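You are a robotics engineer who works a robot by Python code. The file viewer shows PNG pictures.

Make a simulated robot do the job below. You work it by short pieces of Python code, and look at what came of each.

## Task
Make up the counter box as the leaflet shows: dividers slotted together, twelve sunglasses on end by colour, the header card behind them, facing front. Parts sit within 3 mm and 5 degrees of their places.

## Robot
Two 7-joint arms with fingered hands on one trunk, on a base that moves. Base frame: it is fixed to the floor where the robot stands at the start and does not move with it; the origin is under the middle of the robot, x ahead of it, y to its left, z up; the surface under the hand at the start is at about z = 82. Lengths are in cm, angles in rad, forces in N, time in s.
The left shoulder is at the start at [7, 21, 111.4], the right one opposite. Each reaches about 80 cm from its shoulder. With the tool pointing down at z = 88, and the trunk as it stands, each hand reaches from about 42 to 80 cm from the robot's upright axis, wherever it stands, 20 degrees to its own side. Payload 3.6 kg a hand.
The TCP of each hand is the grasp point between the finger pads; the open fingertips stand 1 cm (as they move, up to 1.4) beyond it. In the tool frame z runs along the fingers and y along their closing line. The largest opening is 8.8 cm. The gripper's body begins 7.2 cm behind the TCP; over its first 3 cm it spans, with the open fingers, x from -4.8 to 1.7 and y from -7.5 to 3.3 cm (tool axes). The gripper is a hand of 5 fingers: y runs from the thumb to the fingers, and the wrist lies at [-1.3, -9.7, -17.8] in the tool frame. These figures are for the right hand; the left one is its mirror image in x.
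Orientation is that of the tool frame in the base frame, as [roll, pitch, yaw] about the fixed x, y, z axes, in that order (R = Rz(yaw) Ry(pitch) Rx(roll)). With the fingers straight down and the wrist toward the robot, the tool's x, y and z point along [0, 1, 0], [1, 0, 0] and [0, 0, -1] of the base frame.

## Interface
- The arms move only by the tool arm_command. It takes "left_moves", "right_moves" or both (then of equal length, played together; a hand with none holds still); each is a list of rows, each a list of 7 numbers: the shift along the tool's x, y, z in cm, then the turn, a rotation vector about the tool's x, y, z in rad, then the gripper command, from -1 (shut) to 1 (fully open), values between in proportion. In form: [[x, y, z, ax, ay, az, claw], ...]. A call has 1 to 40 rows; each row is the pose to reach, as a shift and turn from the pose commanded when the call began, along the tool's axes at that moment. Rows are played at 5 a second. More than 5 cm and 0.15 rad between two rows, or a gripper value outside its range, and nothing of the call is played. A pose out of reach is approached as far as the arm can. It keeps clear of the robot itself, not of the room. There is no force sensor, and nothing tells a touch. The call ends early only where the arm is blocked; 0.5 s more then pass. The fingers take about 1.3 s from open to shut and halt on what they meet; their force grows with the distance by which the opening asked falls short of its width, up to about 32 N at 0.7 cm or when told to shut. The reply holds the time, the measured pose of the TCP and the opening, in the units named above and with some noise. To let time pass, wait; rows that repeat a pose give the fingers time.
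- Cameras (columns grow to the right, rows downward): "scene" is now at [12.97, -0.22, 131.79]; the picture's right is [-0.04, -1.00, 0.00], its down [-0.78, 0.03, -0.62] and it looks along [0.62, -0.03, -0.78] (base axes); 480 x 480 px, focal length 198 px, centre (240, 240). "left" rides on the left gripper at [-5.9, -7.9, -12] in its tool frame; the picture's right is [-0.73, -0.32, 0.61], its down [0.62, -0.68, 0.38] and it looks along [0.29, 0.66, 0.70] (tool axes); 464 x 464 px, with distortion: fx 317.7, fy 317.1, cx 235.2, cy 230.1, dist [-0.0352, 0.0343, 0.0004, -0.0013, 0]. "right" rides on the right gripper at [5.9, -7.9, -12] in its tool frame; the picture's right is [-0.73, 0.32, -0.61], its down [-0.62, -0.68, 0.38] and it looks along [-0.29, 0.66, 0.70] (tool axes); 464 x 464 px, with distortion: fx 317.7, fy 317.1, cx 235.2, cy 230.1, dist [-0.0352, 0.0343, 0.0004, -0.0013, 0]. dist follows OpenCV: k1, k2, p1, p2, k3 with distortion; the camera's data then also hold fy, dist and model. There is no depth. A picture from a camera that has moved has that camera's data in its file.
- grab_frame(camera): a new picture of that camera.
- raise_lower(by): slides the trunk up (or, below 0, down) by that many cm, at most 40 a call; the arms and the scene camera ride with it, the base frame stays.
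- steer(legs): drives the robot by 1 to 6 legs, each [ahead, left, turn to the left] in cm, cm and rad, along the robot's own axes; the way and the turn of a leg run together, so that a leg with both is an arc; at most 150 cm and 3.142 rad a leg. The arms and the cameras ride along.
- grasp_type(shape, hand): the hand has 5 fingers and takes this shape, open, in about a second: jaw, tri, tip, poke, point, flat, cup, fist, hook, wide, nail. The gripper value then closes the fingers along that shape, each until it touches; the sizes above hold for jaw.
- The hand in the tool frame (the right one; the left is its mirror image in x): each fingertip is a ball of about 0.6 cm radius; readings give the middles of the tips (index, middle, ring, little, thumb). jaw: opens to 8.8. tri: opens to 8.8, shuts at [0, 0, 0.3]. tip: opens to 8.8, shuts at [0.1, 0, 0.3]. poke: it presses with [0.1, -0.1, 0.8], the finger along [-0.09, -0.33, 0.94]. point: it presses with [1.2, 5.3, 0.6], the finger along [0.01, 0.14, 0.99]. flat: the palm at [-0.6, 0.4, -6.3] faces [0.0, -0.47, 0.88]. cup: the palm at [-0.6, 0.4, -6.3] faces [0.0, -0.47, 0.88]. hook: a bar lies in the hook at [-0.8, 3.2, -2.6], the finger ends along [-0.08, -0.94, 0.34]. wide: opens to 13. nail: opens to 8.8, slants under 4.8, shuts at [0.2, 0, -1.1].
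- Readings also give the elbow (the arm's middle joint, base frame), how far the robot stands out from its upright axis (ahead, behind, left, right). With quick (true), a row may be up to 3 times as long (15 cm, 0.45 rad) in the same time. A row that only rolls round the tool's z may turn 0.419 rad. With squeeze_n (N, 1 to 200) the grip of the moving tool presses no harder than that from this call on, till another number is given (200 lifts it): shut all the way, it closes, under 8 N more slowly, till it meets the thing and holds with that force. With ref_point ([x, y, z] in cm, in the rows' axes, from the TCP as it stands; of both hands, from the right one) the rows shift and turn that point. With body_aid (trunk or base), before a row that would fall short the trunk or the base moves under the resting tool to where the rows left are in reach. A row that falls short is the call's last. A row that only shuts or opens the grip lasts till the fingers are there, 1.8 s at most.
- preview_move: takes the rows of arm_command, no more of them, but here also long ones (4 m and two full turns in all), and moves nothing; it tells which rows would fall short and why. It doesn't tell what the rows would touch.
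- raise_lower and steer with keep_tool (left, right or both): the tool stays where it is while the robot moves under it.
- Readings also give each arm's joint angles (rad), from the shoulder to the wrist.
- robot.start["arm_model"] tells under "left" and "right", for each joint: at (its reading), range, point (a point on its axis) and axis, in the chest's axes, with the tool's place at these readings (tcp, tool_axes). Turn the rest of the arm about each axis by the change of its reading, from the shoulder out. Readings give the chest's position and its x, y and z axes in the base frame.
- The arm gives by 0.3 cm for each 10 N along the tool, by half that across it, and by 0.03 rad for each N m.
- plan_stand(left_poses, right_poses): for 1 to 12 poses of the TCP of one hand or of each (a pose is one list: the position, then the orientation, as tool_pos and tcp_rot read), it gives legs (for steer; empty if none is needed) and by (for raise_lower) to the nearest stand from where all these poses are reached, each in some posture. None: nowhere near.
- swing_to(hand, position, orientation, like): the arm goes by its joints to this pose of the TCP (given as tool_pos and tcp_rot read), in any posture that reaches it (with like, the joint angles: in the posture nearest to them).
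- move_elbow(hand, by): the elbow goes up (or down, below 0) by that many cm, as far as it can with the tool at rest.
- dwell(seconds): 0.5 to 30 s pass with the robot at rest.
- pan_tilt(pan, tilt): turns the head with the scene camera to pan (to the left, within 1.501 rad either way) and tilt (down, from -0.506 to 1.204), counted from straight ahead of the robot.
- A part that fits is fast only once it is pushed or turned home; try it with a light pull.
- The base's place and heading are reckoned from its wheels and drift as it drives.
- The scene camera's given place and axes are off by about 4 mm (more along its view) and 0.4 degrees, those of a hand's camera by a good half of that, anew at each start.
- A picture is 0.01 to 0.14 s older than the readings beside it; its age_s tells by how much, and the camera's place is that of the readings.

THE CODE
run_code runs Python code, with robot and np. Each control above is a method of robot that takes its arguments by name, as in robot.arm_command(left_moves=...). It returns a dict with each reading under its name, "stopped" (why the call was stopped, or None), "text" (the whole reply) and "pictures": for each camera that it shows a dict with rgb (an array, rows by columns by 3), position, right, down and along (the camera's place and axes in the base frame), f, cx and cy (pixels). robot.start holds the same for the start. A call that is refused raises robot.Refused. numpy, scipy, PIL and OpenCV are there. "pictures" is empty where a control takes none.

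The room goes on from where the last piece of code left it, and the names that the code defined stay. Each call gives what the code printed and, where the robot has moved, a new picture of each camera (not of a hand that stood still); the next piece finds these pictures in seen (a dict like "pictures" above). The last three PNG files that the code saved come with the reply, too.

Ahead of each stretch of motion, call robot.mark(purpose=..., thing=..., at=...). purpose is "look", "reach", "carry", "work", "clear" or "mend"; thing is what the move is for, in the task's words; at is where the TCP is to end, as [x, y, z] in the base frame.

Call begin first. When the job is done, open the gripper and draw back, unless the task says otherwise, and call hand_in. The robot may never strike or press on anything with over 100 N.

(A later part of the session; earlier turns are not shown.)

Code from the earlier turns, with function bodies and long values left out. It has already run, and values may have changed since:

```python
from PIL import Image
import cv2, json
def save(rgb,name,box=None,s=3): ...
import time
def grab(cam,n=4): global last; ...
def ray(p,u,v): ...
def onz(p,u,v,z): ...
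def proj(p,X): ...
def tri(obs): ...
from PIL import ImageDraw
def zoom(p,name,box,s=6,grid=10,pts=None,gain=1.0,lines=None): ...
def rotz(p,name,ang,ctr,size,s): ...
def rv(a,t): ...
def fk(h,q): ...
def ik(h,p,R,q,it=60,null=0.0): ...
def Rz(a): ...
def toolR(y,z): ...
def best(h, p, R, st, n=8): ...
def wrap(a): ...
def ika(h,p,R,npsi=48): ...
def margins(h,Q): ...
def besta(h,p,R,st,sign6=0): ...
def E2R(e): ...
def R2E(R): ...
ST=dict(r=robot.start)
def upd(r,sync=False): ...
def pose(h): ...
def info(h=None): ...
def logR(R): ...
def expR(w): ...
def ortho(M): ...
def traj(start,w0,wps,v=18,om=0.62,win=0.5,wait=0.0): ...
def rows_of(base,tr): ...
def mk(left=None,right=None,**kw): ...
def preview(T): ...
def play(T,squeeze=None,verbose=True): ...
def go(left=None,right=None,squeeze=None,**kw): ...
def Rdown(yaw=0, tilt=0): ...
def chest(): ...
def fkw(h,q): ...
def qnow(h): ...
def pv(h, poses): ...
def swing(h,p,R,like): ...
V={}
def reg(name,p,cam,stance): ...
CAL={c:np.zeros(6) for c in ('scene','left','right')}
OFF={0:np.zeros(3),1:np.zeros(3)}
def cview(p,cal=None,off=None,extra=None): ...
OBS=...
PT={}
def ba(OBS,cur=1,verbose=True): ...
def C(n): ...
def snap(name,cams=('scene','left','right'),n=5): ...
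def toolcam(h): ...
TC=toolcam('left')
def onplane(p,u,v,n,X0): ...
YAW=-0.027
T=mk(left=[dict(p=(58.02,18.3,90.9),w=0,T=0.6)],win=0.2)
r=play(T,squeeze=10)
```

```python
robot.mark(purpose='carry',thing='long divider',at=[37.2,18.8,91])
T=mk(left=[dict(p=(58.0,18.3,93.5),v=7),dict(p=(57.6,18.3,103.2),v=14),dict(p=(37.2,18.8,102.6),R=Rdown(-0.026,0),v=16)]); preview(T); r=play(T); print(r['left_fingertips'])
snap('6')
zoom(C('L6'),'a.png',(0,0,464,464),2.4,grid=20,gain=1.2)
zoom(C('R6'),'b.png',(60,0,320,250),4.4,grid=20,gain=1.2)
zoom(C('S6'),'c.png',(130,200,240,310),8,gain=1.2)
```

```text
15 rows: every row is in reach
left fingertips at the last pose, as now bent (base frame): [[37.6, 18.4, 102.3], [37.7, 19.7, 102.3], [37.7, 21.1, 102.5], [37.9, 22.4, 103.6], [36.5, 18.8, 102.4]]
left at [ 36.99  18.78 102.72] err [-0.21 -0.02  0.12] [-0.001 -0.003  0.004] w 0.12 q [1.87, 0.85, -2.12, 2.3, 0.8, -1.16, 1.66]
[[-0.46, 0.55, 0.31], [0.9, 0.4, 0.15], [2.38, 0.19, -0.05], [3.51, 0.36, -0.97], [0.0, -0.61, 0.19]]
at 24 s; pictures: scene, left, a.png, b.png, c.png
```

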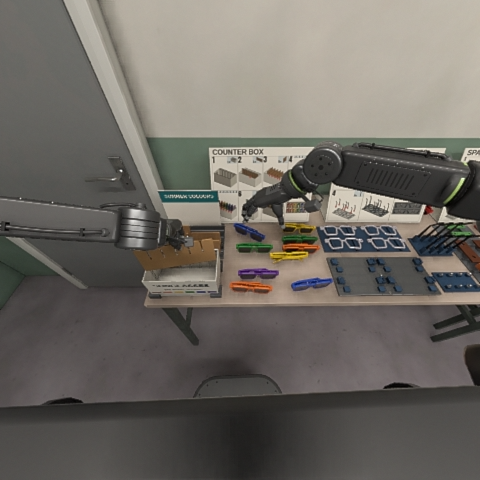

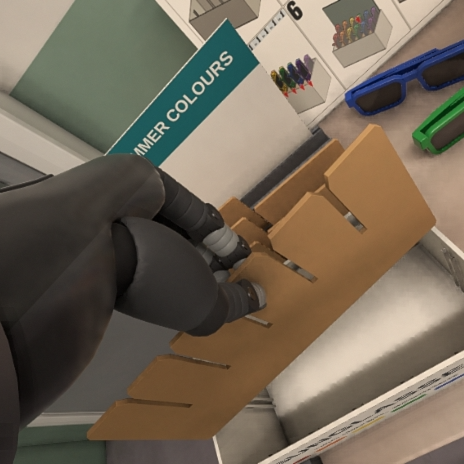

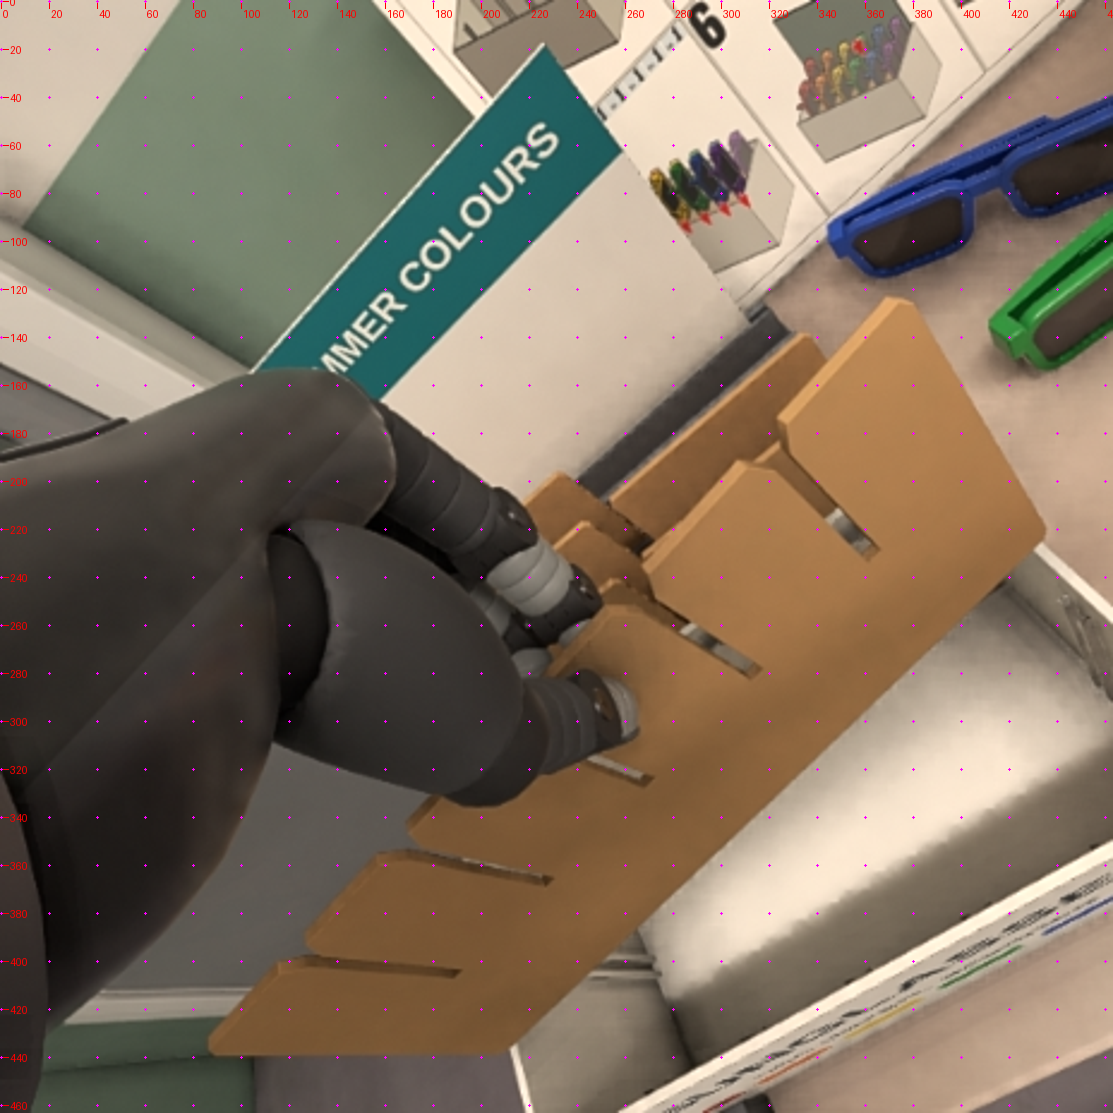

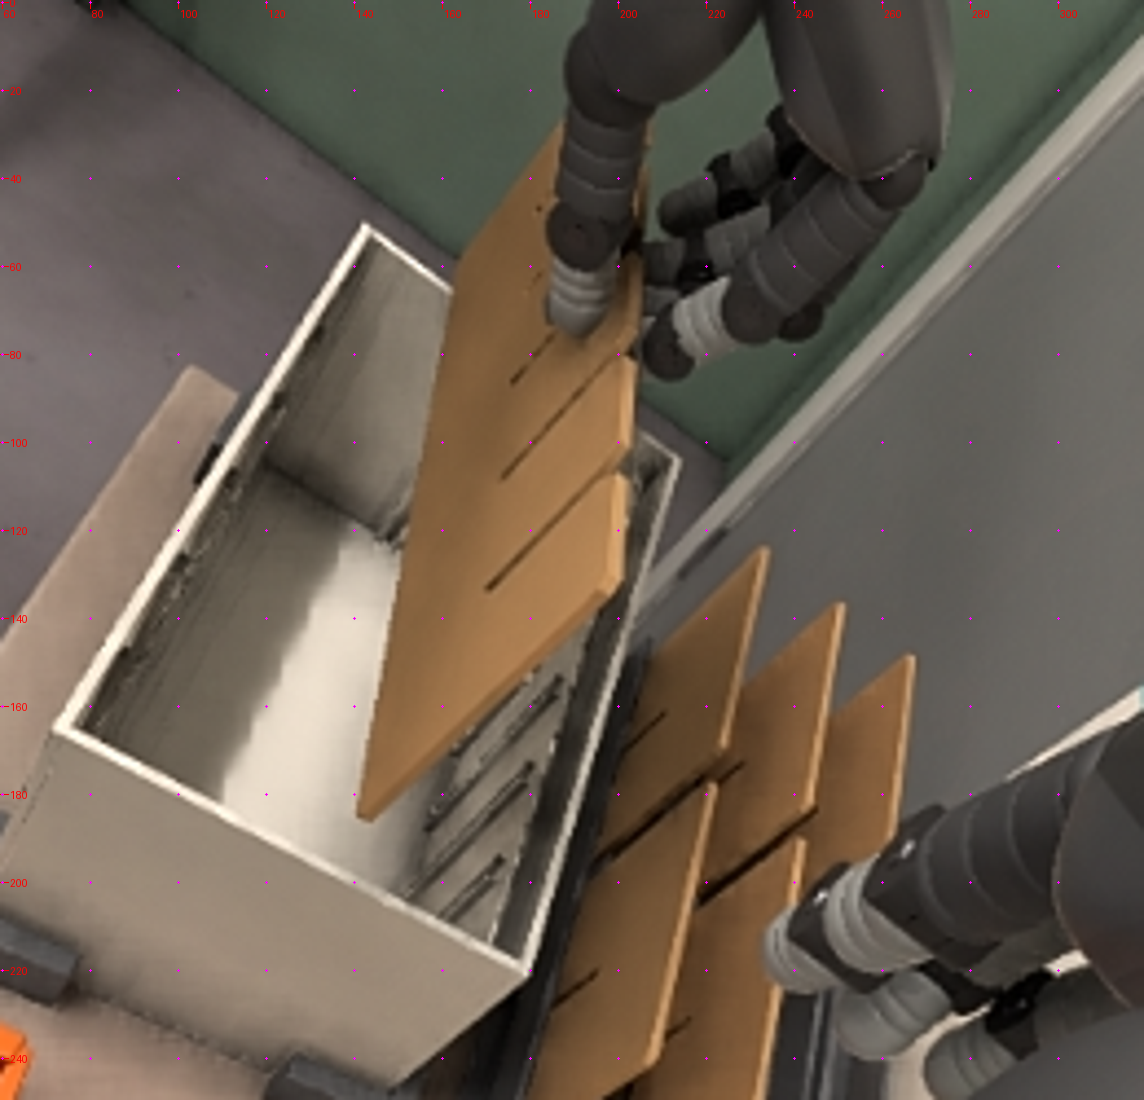

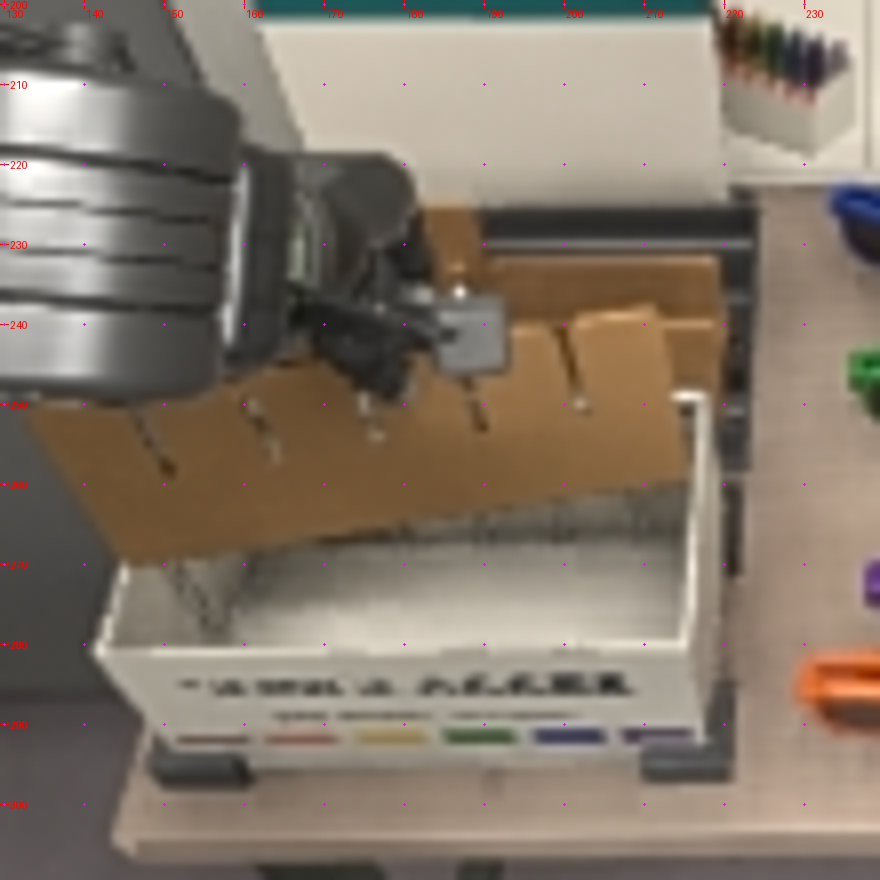

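```python
from scipy.ndimage import map_coordinates, gaussian_filter1d
def cub(lo,hi): return (np.array(lo,float),np.array(hi,float))
# an object: dict(p,R,segs (n,2,3), cubs, cls)
def plate(P,kind,p,R):
    L,H,t=P[kind+'L'],P[kind+'H'],P['ht' if kind=='h' else 'dt']; c=0.4; segs=[];cubs=[]
    # frame: x thickness, y length, z up, origin at the middle of the bottom edge
    if kind=='l':
        ys=np.arange(-2,3)*P['pitch'];w=P['sw']/2;zs=P['lS']; e=[-L/2]+[y+s*w for y in ys for s in(-1,1)]+[L/2]
        o=[((-L/2+c,0),(L/2-c,0)),((-L/2,c),(-L/2,H-c)),((L/2,c),(L/2,H-c))]; cubs.append(cub([-t/2,-L/2,0],[t/2,L/2,zs]))
        for a,b in zip(e[::2],e[1::2]): o.append(((a+c,H),(b-c,H))); cubs.append(cub([-t/2,a,zs],[t/2,b,H]))
        for y in e[1:-1]: o.append(((y,zs+.1),(y,H-.6)))
        for y in ys: o.append(((y-w*.3,zs),(y+w*.3,zs)))
    elif kind=='s':
        w=P['sw']/2;zs=P['sS']
        o=[((-L/2+c,H),(L/2-c,H)),((-L/2,c),(-L/2,H-c)),((L/2,c),(L/2,H-c)),((-L/2+c,0),(-w-c,0)),((w+c,0),(L/2-c,0)),((-w,.6),(-w,zs-.1)),((w,.6),(w,zs-.1)),((-w*.3,zs),(w*.3,zs))]
        cubs=[cub([-t/2,-L/2,zs],[t/2,L/2,H]),cub([-t/2,-L/2,0],[t/2,-w,zs]),cub([-t/2,w,0],[t/2,L/2,zs])]
    else:
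        o=[((-L/2+c,H),(L/2-c,H)),((-L/2,c),(-L/2,H-c)),((L/2,c),(L/2,H-c)),((-L/2+c,0),(L/2-c,0))];cubs=[cub([-t/2,-L/2,0],[t/2,L/2,H])]
    segs=[[[s*t/2,*a],[s*t/2,*b]] for s in(-1,1) for a,b in o]
    return dict(p=np.array(p,float),R=R,segs=np.array(segs),cubs=cubs,cls='hdr' if kind=='h' else 'brown')
def boxobj(P):
    a,b,t,z,zf,zp,xp=P['bA']/2,P['bB']/2,P['bt'],P['bz'],P['bzf'],P['bzp'],P['bxp']; segs=[]; m=.4
    for d in (0,t):
        for s in(-1,1):
            segs+=[[[s*(a-d),-b+m,z],[s*(a-d),b-m,z]],[[-a+m,s*(b-d),z],[a-m,s*(b-d),z]]]
    for sx in(-1,1):
        for sy in(-1,1): segs.append([[sx*a,sy*b,z-.3],[sx*a,sy*b,zf+1.5]])
    segs+=[[[xp+s*t/2,-b+m,zp],[xp+s*t/2,b-m,zp]] for s in (-1,1)]
    cubs=[cub([-a,-b,zf-.3],[-a+t,b,z]),cub([a-t,-b,zf-.3],[a,b,z]),cub([-a,-b,zf-.3],[a,-b+t,z]),cub([-a,b-t,zf-.3],[a,b,z]),cub([xp-t/2,-b,zf],[xp+t/2,b,zp])]
    return dict(p=np.array([P['bx'],P['by'],0]),R=Rz(P['bw']),segs=np.array(segs),cubs=cubs,cls='white')
def occluded(X,o,objs):
    occ=np.zeros(len(X),bool)
    for ob in objs:
        A=(X-ob['p'])@ob['R']; B=(o-ob['p'])@ob['R']; d=B-A; d[np.abs(d)<1e-9]=1e-9
        for lo,hi in ob['cubs']:
            t1=(lo+.012-A)/d;t2=(hi-.012-A)/d; tn=np.minimum(t1,t2).max(1);tf=np.maximum(t1,t2).min(1)
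            occ|=(tn<tf)&(tf>0)&(tn<1)
    return occ
def wsegs(ob): return ob['segs']@ob['R'].T+ob['p']
HM={}
poly=np.array([(0,182),(50,170),(110,148),(148,152),(165,164),(222,200),(256,240),(272,290),(274,322),(236,346),(200,358),(110,322),(20,436),(20,464),(0,464)])
polyo=np.array([(0,182),(50,170),(110,148),(148,152),(200,178),(238,205),(232,232),(212,246),(242,315),(290,345),(314,390),(305,418),(255,400),(170,352),(110,322),(20,436),(20,464),(0,464)])
for nm,pl in (('shut',poly),('open',polyo)):
    m=np.zeros((464,464),'uint8');cv2.fillPoly(m,[pl.astype('int32')],1); HM['left',nm]=m>0; HM['right',nm]=np.roll(m[:,::-1],3,1)>0
def handmask(v):
    if v['cam']=='scene': return np.zeros((480,480),bool)
    tips=v.get('tips_'+v['cam']); y=abs(tips[4][1]) if tips is not None else 5
    m=HM[v['cam'],'open'] if y>4.5 else HM[v['cam'],'shut'] if y<1.7 else HM[v['cam'],'open']|HM[v['cam'],'shut']
    return m
def isbrown(c): return (c[...,0]>1.18*c[...,1])&(c[...,1]>1.2*c[...,2])&(c[...,0]<1.75*c[...,1])&(c[...,0]>50)
def measure(c,objs,use,rad=3.0,step=3.0,thr=5):
    """edge points for objects in 'use'; returns list (name,seg idx,t,uv,normal)"""
    img=c['rgb'];Hh,Ww=img.shape[:2];o=c['position'];out=[];hm=handmask(c)|c.get('mask',False)
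    for nm in use:
        ob=objs[nm];S=wsegs(ob);I=[];Tt=[]
        for i,(A,B) in enumerate(S):
            if min((A-o)@c['along'],(B-o)@c['along'])<2: continue
            n=int(np.clip(np.linalg.norm(proj(c,A)-proj(c,B))/step,1,70)); I+=[i]*n;Tt+=list((np.arange(n)+.5)/n)
        if not I: continue
        I=np.array(I);Tt=np.array(Tt);dv=S[I,1]-S[I,0];X=S[I,0]+Tt[:,None]*dv
        uv=proj(c,X);tg=proj(c,X+dv*1e-3)-uv;tg/=np.linalg.norm(tg,axis=1)[:,None];nr=np.c_[-tg[:,1],tg[:,0]]
        ok=(uv.min(1)>3)&(uv[:,0]<Ww-4)&(uv[:,1]<Hh-4)&~occluded(X,o,objs.values())
        ok[ok]&=~hm[uv[ok,1].astype(int),uv[ok,0].astype(int)]
        if not ok.any(): continue
        I,Tt,uv,tg,nr=I[ok],Tt[ok],uv[ok],tg[ok],nr[ok]
        s=np.arange(-rad-2,rad+2.01,.25)
        pr=np.mean([np.stack([map_coordinates(img[...,k],[(uv[:,1]+j*tg[:,1])[:,None]+s*nr[:,1:2],(uv[:,0]+j*tg[:,0])[:,None]+s*nr[:,0:1]],order=1,mode='nearest') for k in range(3)],-1) for j in(-1.5,-.5,.5,1.5)],0)
        g=np.linalg.norm(gaussian_filter1d(pr,2,axis=1,order=1),axis=2)*4
        pk=(g[:,1:-1]>g[:,:-2])&(g[:,1:-1]>=g[:,2:])&(g[:,1:-1]>thr)&(np.abs(s[1:-1])<=rad)
        sc=np.where(pk,np.sqrt(g[:,1:-1])*np.exp(-.5*(s[1:-1]/(rad*.55))**2),0); k=sc.argmax(1)+1; ar=np.arange(len(k)); ok=sc.max(1)>0
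        den=g[ar,k-1]-2*g[ar,k]+g[ar,k+1];d=s[k]+.25*.5*(g[ar,k-1]-g[ar,k+1])/np.where(den==0,1,den)
        ca=pr[ar,np.clip(k-5,0,len(s)-1)];cb=pr[ar,np.clip(k+5,0,len(s)-1)]
        if ob['cls']=='brown': ok&=isbrown(ca)|isbrown(cb)
        elif ob['cls']=='white': ok&=(np.maximum(ca.min(1),cb.min(1))>95)
        if ok.any(): out.append((nm,I[ok],Tt[ok],(uv+d[:,None]*nr)[ok],nr[ok]))
    return out
def pview(P,vn):
    v=V[vn];c=v['cam']; cal={c:np.array([P[f'{c}{i}'] for i in range(6)])}
    off={v['st']:np.array([P.get(f"st{v['st']}_{i}",0) for i in range(3)])}
    return cview(v,cal,off,np.array([P.get(f'{vn}_{i}',0) for i in range(6)]))
def draw(P,vn,scene,name,box=None,s=2.4,ms=None,gain=1.2,grid=20,extra=None):
    c=pview(P,vn);objs=scene(P,vn);box=box or (0,0,c['rgb'].shape[1],c['rgb'].shape[0]); zoom(c,name,box,s,grid=grid,gain=gain)
    im=Image.open(name);d=ImageDraw.Draw(im)
    for ob in objs.values():
        S=wsegs(ob)
        if not len(S): continue
        X=np.concatenate([np.linspace(A,B,max(2,int(np.linalg.norm(A-B)*6))) for A,B in S]);X=X[((X-c['position'])@c['along']>2)]
        X=X[~occluded(X,c['position'],objs.values())]
        for u,v in (proj(c,X)-box[:2]+.5)*s: d.rectangle([u-.5,v-.5,u+.5,v+.5],fill=(0,255,255))
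    if extra is not None:
        for u,v in (proj(c,np.array(extra))-box[:2]+.5)*s: d.rectangle([u-.5,v-.5,u+.5,v+.5],fill=(255,0,0))
    im.save(name)
P=dict(lL=21.1,lH=9.55,lS=5.0,sL=10.2,sH=9.55,sS=4.8,hL=20.9,hH=20.2,ht=.25,dt=.3,sw=.4,pitch=3.6,bA=11.75,bB=21.85,bt=.25,bz=92.7,bzf=82.3,bzp=91.5,bxp=4.9,bx=37.63,by=20.12,bw=-.027,z0=82.35)
for c in CAL:
    for i in range(6): P[f'{c}{i}']=CAL[c][i]
for i in range(3): P[f'st0_{i}']=OFF[0][i]
for n,(x,y) in dict(l=(58.15,19.6),s3=(54.9,25.4),s2=(51.4,25.5),s1=(47.95,25.6),s2r=(51.25,14),s1r=(47.72,14.05),h=(61.4,19.55)).items():
    P.update({n+'_x':x,n+'_y':y,n+'_w':-.027,n+'_l':-0.02 if n=='h' else 0})
def rackobj(P,n): return plate(P,n[0],[P[n+'_x'],P[n+'_y'],P['z0']],Rz(P[n+'_w'])@rv([0,1,0],P[n+'_l']))
def freeobj(P,kind,n): return plate(P,kind,[P[n+'_'+k] for k in 'xyz'],expR([P[n+'_'+k] for k in 'abc']))
# held long divider from three corners
for nm,obs in dict(BR=dict(L6=(436,221),R6=(142,185.5),S6=(216,259.3)),BL=dict(L6=(211,439),R6=(163,59),S6=(145,270.5)),TR=dict(L6=(373,122),R6=(200,133),S6=(211.3,238))).items():
    X,e=tri([(C(v),*uv) for v,uv in obs.items()]);PT['d'+nm]=X;print(nm,X.round(2),e)
yy=PT['dBL']-PT['dBR'];zz=PT['dTR']-PT['dBR'];yy/=np.linalg.norm(yy);zz-=yy*(zz@yy);zz/=np.linalg.norm(zz)
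P.update(dict(zip(['d6_'+k for k in 'xyzabc'],np.r_[(PT['dBL']+PT['dBR'])/2,logR(np.c_[np.cross(yy,zz),yy,zz])])))
def scene1(P,vn):
    o=dict(box=boxobj(P))
    for n in ('s3','s2','s1','s2r','s1r','h'): o[n]=rackobj(P,n)
    o['l']=freeobj(P,'l','d6') if vn[1:]=='6' else rackobj(P,'l')
    o['rails']=dict(p=np.array([P['s1_x'],P['l_y']+.3,0]),R=Rz(-.027),segs=np.zeros((0,2,3)),cubs=[cub([-1,-12,82],[14.5,12,84.6])],cls='')
    return o
draw(P,'L6',scene1,'a.png'); draw(P,'R6',scene1,'b.png',(60,0,320,280),4); draw(P,'L4',scene1,'c.png')
```

```text
BR [37.63  9.24 94.91] [array([-0.4,  0.9]), array([-0.4, -0.1]), array([ 0.1, -0.2])]
BL [34.72 30.08 94.23] [array([-1.4,  1.5]), array([0.7, 0.4]), array([0.4, 0.3])]
TR [ 38.64   9.68 103.95] [array([-0.7,  2.4]), array([ 0.6, -0.6]), array([ 0.4, -0. ])]
at 24 s; pictures: a.png, b.png, c.png
```

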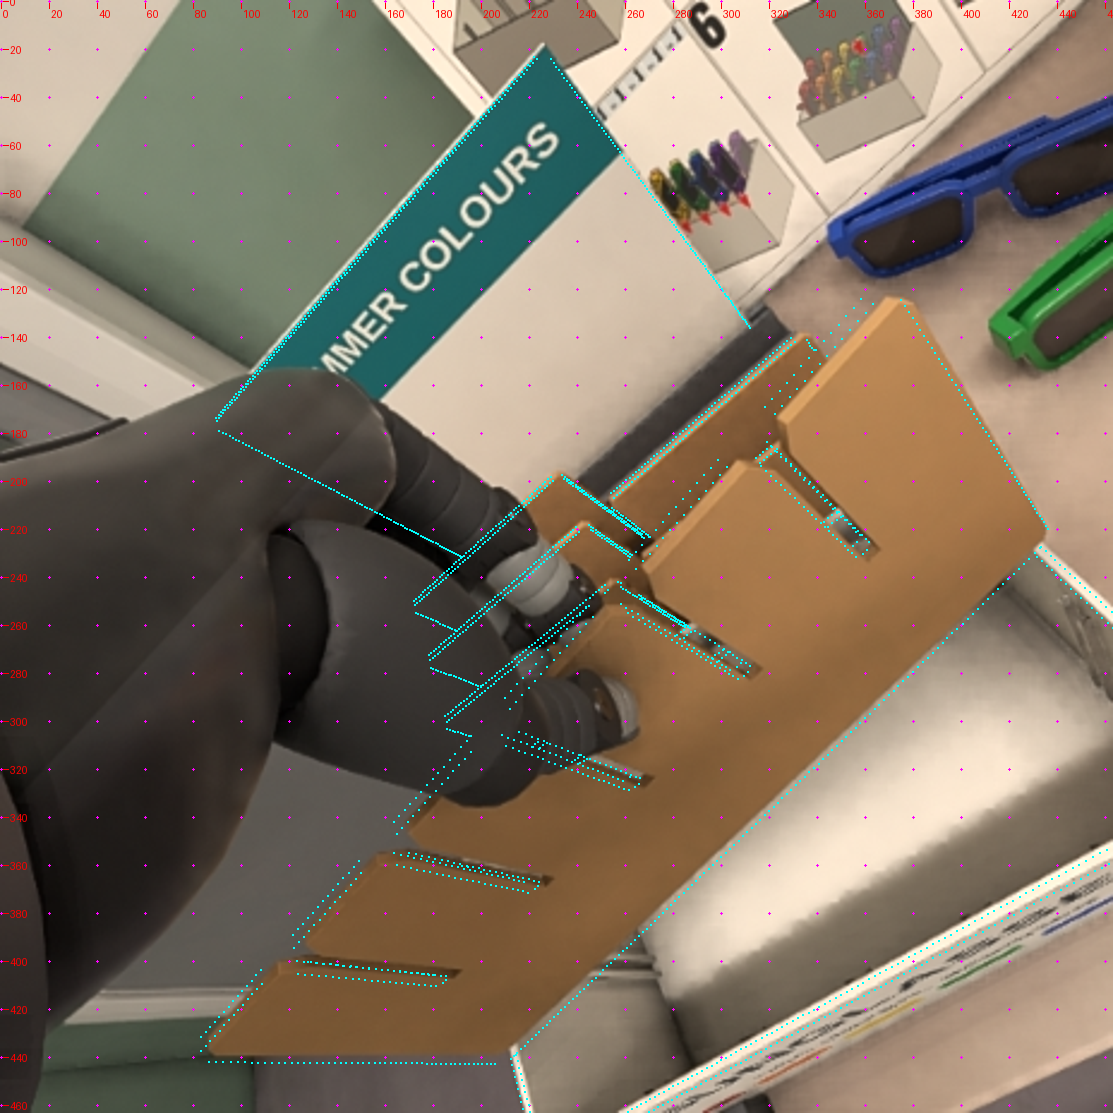

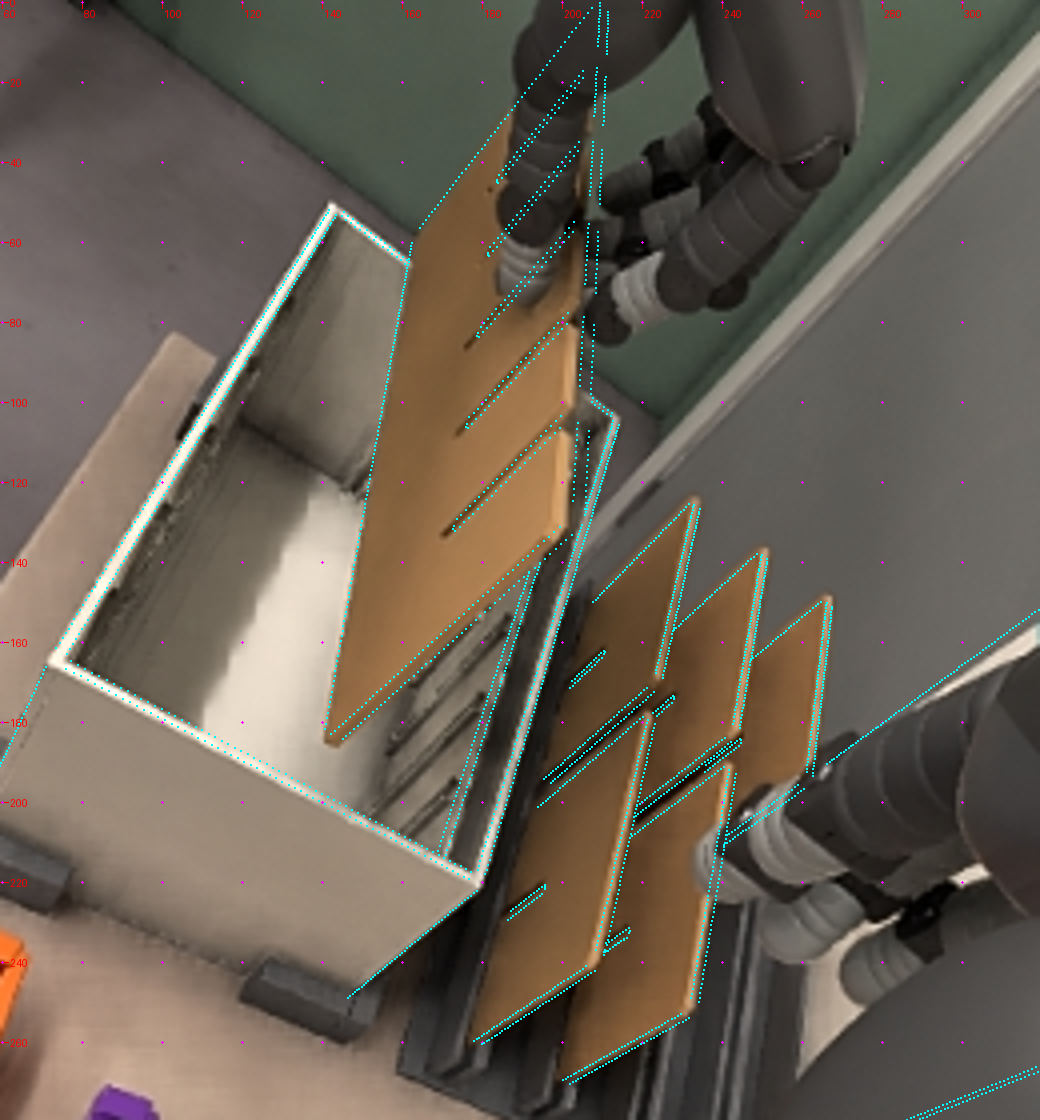

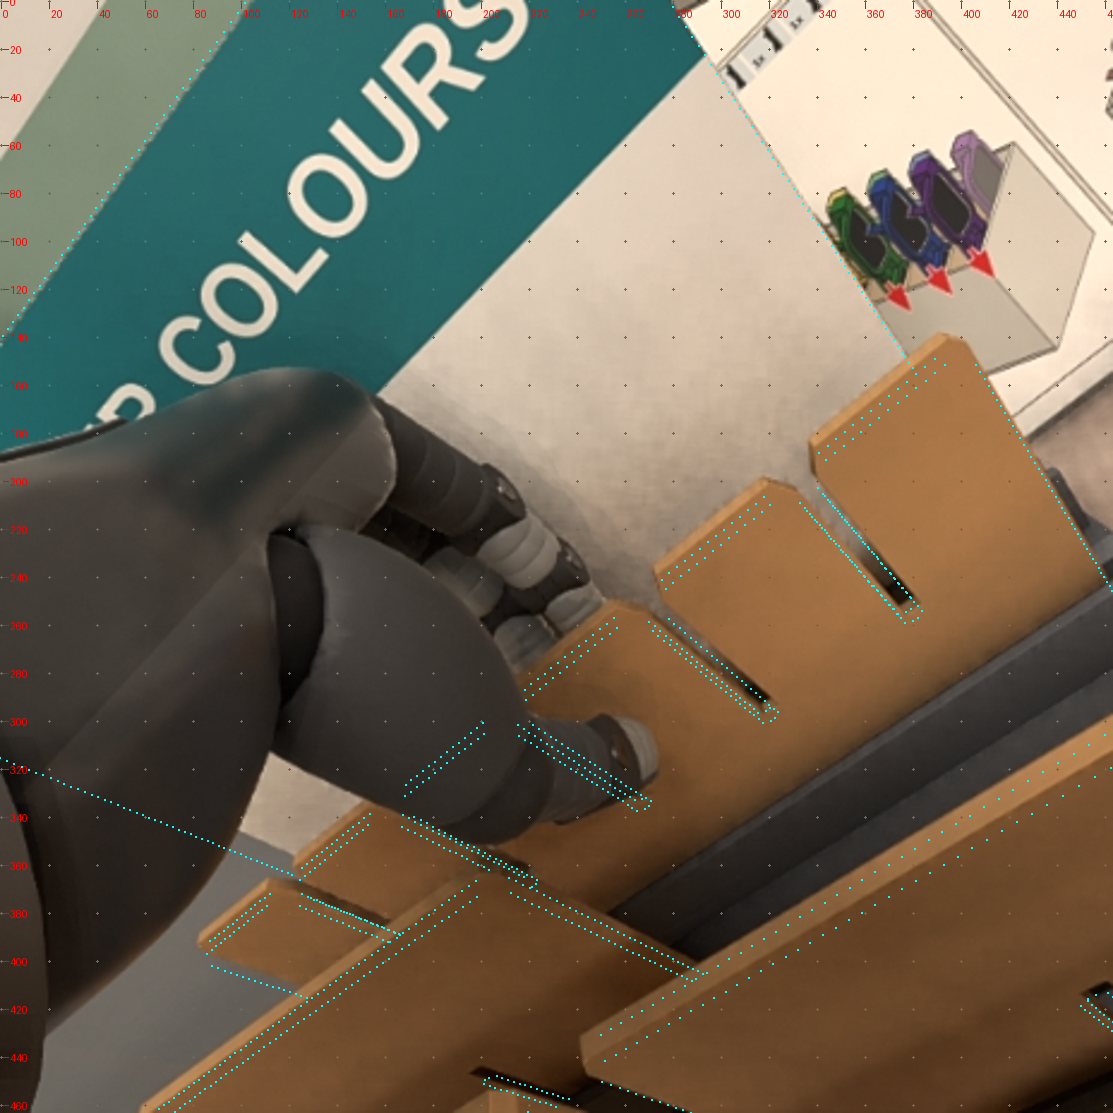

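```python
def hitcls(c,X,objs):
    o=c['position'];best=np.full(len(X),np.inf);cl=np.full(len(X),'',dtype=object)
    for ob in objs:
        A=(o-ob['p'])@ob['R']; d=(X-o)@ob['R']; d[np.abs(d)<1e-9]=1e-9
        for lo,hi in ob['cubs']:
            t1=(lo-A)/d;t2=(hi-A)/d; tn=np.minimum(t1,t2).max(1);tf=np.maximum(t1,t2).min(1)
            m=(tn<tf)&(tn>0)&(tn<best);best[m]=tn[m];cl[m]=ob['cls']
    return cl
def measure(c,objs,use,rad=3.0,step=3.0,thr=4,crease=True):
    img=c['rgb'];Hh,Ww=img.shape[:2];o=c['position'];out=[];hm=handmask(c)|c.get('mask',False)
    for nm in use:
        if nm not in objs: continue
        ob=objs[nm];S=wsegs(ob);I=[];Tt=[]
        for i,(A,B) in enumerate(S):
            if min((A-o)@c['along'],(B-o)@c['along'])<2: continue
            n=int(np.clip(np.linalg.norm(proj(c,A)-proj(c,B))/step,1,50)); I+=[i]*n;Tt+=list((np.arange(n)+.5)/n)
        if not I: continue
        I=np.array(I);Tt=np.array(Tt);dv=S[I,1]-S[I,0];X=S[I,0]+Tt[:,None]*dv
        uv=proj(c,X);tg=proj(c,X+dv*1e-3)-uv;tg/=np.linalg.norm(tg,axis=1)[:,None];nr=np.c_[-tg[:,1],tg[:,0]]
        ok=(uv.min(1)>3)&(uv[:,0]<Ww-4)&(uv[:,1]<Hh-4)&~occluded(X,o,objs.values())
        ok[ok]&=~hm[uv[ok,1].astype(int),uv[ok,0].astype(int)]
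        if not ok.any(): continue
        I,Tt,uv,tg,nr,X=I[ok],Tt[ok],uv[ok],tg[ok],nr[ok],X[ok]
        n3=(nr[:,:1]*c['right']+nr[:,1:]*c['down'])*((X-o)@c['along'])[:,None]/c['f']
        ka=hitcls(c,X-.6*n3,objs.values());kb=hitcls(c,X+.6*n3,objs.values()); sil=ka!=kb
        s=np.arange(-rad-2,rad+2.01,.25)
        pr=np.mean([np.stack([map_coordinates(img[...,k],[(uv[:,1]+j*tg[:,1])[:,None]+s*nr[:,1:2],(uv[:,0]+j*tg[:,0])[:,None]+s*nr[:,0:1]],order=1,mode='nearest') for k in range(3)],-1) for j in(-1.5,-.5,.5,1.5)],0)
        dg=gaussian_filter1d(pr,2,axis=1,order=1)*4; g=np.linalg.norm(dg,axis=2)
        pk=(g[:,1:-1]>g[:,:-2])&(g[:,1:-1]>=g[:,2:])&(g[:,1:-1]>thr)&(np.abs(s[1:-1])<=rad)
        if ob['cls']=='brown':
            br=gaussian_filter1d((pr[...,0]-pr[...,2])/(pr.sum(2)+20),2,axis=1,order=1)*4*np.where(kb=='brown',1,-1)[:,None]
            pk&=~sil[:,None]|(br[:,1:-1]>0.02)
        if ob['cls']=='white':
            pk&=~(sil&((ka=='')|(kb=='')))[:,None]|((dg.sum(2)*np.where(kb=='white',1,-1)[:,None])[:,1:-1]>0)
        sc=np.where(pk,np.sqrt(g[:,1:-1])*np.exp(-.5*(s[1:-1]/(rad*.55))**2),0); k=sc.argmax(1)+1; ar=np.arange(len(k)); ok=sc.max(1)>0
        den=g[ar,k-1]-2*g[ar,k]+g[ar,k+1];d=s[k]+.25*.5*(g[ar,k-1]-g[ar,k+1])/np.where(den==0,1,den)
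        ca=pr[ar,np.clip(k-5,0,len(s)-1)];cb=pr[ar,np.clip(k+5,0,len(s)-1)]
        if ob['cls']=='brown': ok&=isbrown(ca)|isbrown(cb)
        elif ob['cls']=='white': ok&=(np.maximum(ca.min(1),cb.min(1))>95)
        if not crease: ok&=sil
        if ok.any(): out.append((nm,I[ok],Tt[ok],(uv+d[:,None]*nr)[ok],nr[ok]))
    return out
def fit(P,views,scene,free,prior=None,sched=((8,False),(4,False),(2,True),(1.5,True)),verbose=True,nit=3):
    """views: {name: objects to use}; free: parameter names; prior {name:(mean,sd)}"""
    prior=dict(prior or {});free=list(free)
    for vn in views:
        for i in range(6):
            k=f'{vn}_{i}';P.setdefault(k,0);free.append(k);prior[k]=(0,.025 if i<3 else .001)
    for k in free: prior.setdefault(k,(P[k],.3 if k[-2:] in('_a','_b','_c','_w','_l') else 1.0))
    def rview(P,vn,ms):
        c=pview(P,vn);objs=scene(P,vn);r=[]
        for nm,I,Tt,uv,nr in ms:
            S=wsegs(objs[nm]);X=S[I,0]+Tt[:,None]*(S[I,1]-S[I,0]);r.append(((proj(c,X)-uv)*nr).sum(1))
        return np.concatenate(r+[np.zeros(0)])
    mu=np.array([prior[k][0] for k in free]);sd=np.array([prior[k][1] for k in free])
    for rad,cr in sched:
        M={vn:measure(pview(P,vn),scene(P,vn),use,rad if vn[0]!='S' else max(1.2,rad/2),crease=cr and vn[0]!='S') for vn,use in views.items()}
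        J={};r0={}
        for vn in views:
            r0[vn]=rview(P,vn,M[vn]);J[vn]=np.zeros((len(r0[vn]),len(free)))
            for j,k in enumerate(free):
                if k[0] in 'SLR' and k.rsplit('_',1)[0]!=vn: continue
                if k[:-1] in CAL and k[:-1]!=V[vn]['cam']: continue
                Q=dict(P);Q[k]+=1e-4;J[vn][:,j]=(rview(Q,vn,M[vn])-r0[vn])/1e-4
        Ja=np.concatenate(list(J.values()));ra=np.concatenate(list(r0.values()));x=np.array([P[k] for k in free]);dx=np.zeros(len(free))
        for it in range(12):
            e=ra+Ja@dx;w=1/(1+(e/(max(.4,rad*.3)))**2)/1.0**2   # ~1 px each: neighbours are correlated
            Hs=Ja.T@(Ja*w[:,None])+np.diag(1/sd**2);dx=-np.linalg.solve(Hs,Ja.T@(w*ra)+(x-mu)/sd**2)
        for k,d in zip(free,dx):P[k]+=d
    S=dict(zip(free,np.sqrt(np.diag(np.linalg.inv(Hs)))))
    if verbose:
        print({vn:(len(r0[vn]),round(float(np.median(np.abs(r0[vn]+J[vn]@dx))),2) if len(r0[vn]) else None) for vn in views})
        print(' '.join(f'{k}={P[k]:.3f}({S[k]:.3f})' for k in free if k[0] not in 'SLR'))
    return S
PRI={f'{c}{i}':(0,(.4 if c=='scene' else .22) if i<3 else (.007 if c=='scene' else .004)) for c in CAL for i in range(6)}
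PRI.update(st0_0=(0,.6),st0_1=(0,.6),st0_2=(0,.01))
P['lH']=9.3;P['lS']=4.65;P['sH']=9.3;P['sS']=4.65;P['z0']=82.75
def maskpoly(vn,pts):
    m=np.zeros(V[vn]['rgb'].shape[:2],'uint8');cv2.fillPoly(m,[np.array(pts,'int32')],1);V[vn]['mask']=m>0
maskpoly('R6',[(183,0),(275,0),(275,60),(245,82),(205,90),(200,62),(195,80),(180,75)]); maskpoly('S6',[(0,190),(160,205),(195,230),(195,247),(180,252),(0,252)])
rack=['s3','s2','s1','s2r','s1r']
views={vn:['box','l','h']+rack for vn in ['S0','L0','S1','L1','R2','L2','L3','L4','L6','R6','S6']}
for vn in ('L4','L6','R6','S6'): views[vn].remove('h')
dims=['lL','lH','lS','sL','sH','sS','hL','hH','ht','dt','sw','pitch','bA','bB','bt','bz','bzp','bxp','bx','by','bw','z0']
rp=[n+'_'+k for n in rack+['l','h'] for k in 'xywl']
PRI.update({k:(P[k],.02) for k in rp if k[-1] in 'wl'}); PRI.update({k:(P[k],.05) for k in ('ht','dt','sw','bt')})
t=time.time()
fit(P,views,scene1,list(PRI.keys()-set(rp)-set(dims))+dims+rp+['d6_'+k for k in 'xyzabc'],PRI,sched=((8,False),(5,False),(3,False),(2,True),(1.5,True),(1.5,True)));print(time.time()-t)
draw(P,'L6',scene1,'a.png'); draw(P,'R6',scene1,'b.png',(60,0,320,280),4); draw(P,'L4',scene1,'c.png')
```

```text
{'S0': (222, 0.18), 'L0': (373, 0.08), 'S1': (184, 0.25), 'L1': (405, 0.13), 'R2': (644, 0.12), 'L2': (43, 0.19), 'L3': (506, 0.13), 'L4': (354, 0.11), 'L6': (635, 0.11), 'R6': (681, 0.11), 'S6': (80, 0.2)}
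left2=0.015(0.114) scene4=0.004(0.003) scene5=-0.005(0.003) right0=0.413(0.122) left0=-0.178(0.130) left5=0.002(0.001) right5=0.002(0.002) right4=-0.003(0.002) st0_1=0.063(0.093) right1=0.149(0.133) st0_0=-0.041(0.064) scene0=0.134(0.213) left4=0.007(0.001) scene1=0.233(0.210) right3=-0.004(0.002) left1=-0.076(0.127) right2=0.040(0.121) st0_2=0.002(0.002) scene3=-0.003(0.003) left3=0.001(0.002) scene2=0.449(0.152) lL=21.190(0.046) lH=9.357(0.046) lS=4.681(0.047) sL=10.905(0.043) sH=9.117(0.056) sS=4.433(0.131) hL=20.990(0.038) hH=20.045(0.065) ht=0.295(0.016) dt=0.311(0.005) sw=0.379(0.007) pitch=3.599(0.008) bA=11.779(0.024) bB=21.879(0.039) bt=0.294(0.007) bz=92.780(0.127) bzp=91.898(0.231) bxp=4.901(0.056) bx=37.668(0.123) by=20.127(0.139) bw=-0.025(0.002) z0=82.643(0.137) s3_x=55.121(0.133) s3_y=25.693(0.146) s3_w=-0.026(0.002) s3_l=-0.006(0.006) s2_x=51.277(0.137) s2_y=25.021(0.150) s2_w=-0.023(0.004) s2_l=-0.006(0.007) s1_x=47.837(0.151) s1_y=25.168(0.169) s1_w=-0.023(0.004) s1_l=-0.014(0.009) s2r_x=51.387(0.141) s2r_y=14.251(0.144) s2r_w=-0.025(0.002) s2r_l=0.001(0.008) s1r_x=47.744(0.148) s1r_y=14.167(0.153) s1r_w=-0.025(0.004) s1r_l=0.005(0.009) l_x=58.207(0.128) l_y=19.660(0.142) l_w=-0.025(0.002) l_l=0.008(0.005) h_x=61.657(0.139) h_y=19.545(0.142) h_w=-0.025(0.002) h_l=-0.027(0.004) d6_x=36.357(0.123) d6_y=19.761(0.139) d6_z=94.487(0.132) d6_a=-0.034(0.002) d6_b=0.092(0.003) d6_c=0.134(0.002)
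11.770893335342407
at 24 s; pictures: a.png, b.png, c.png
```

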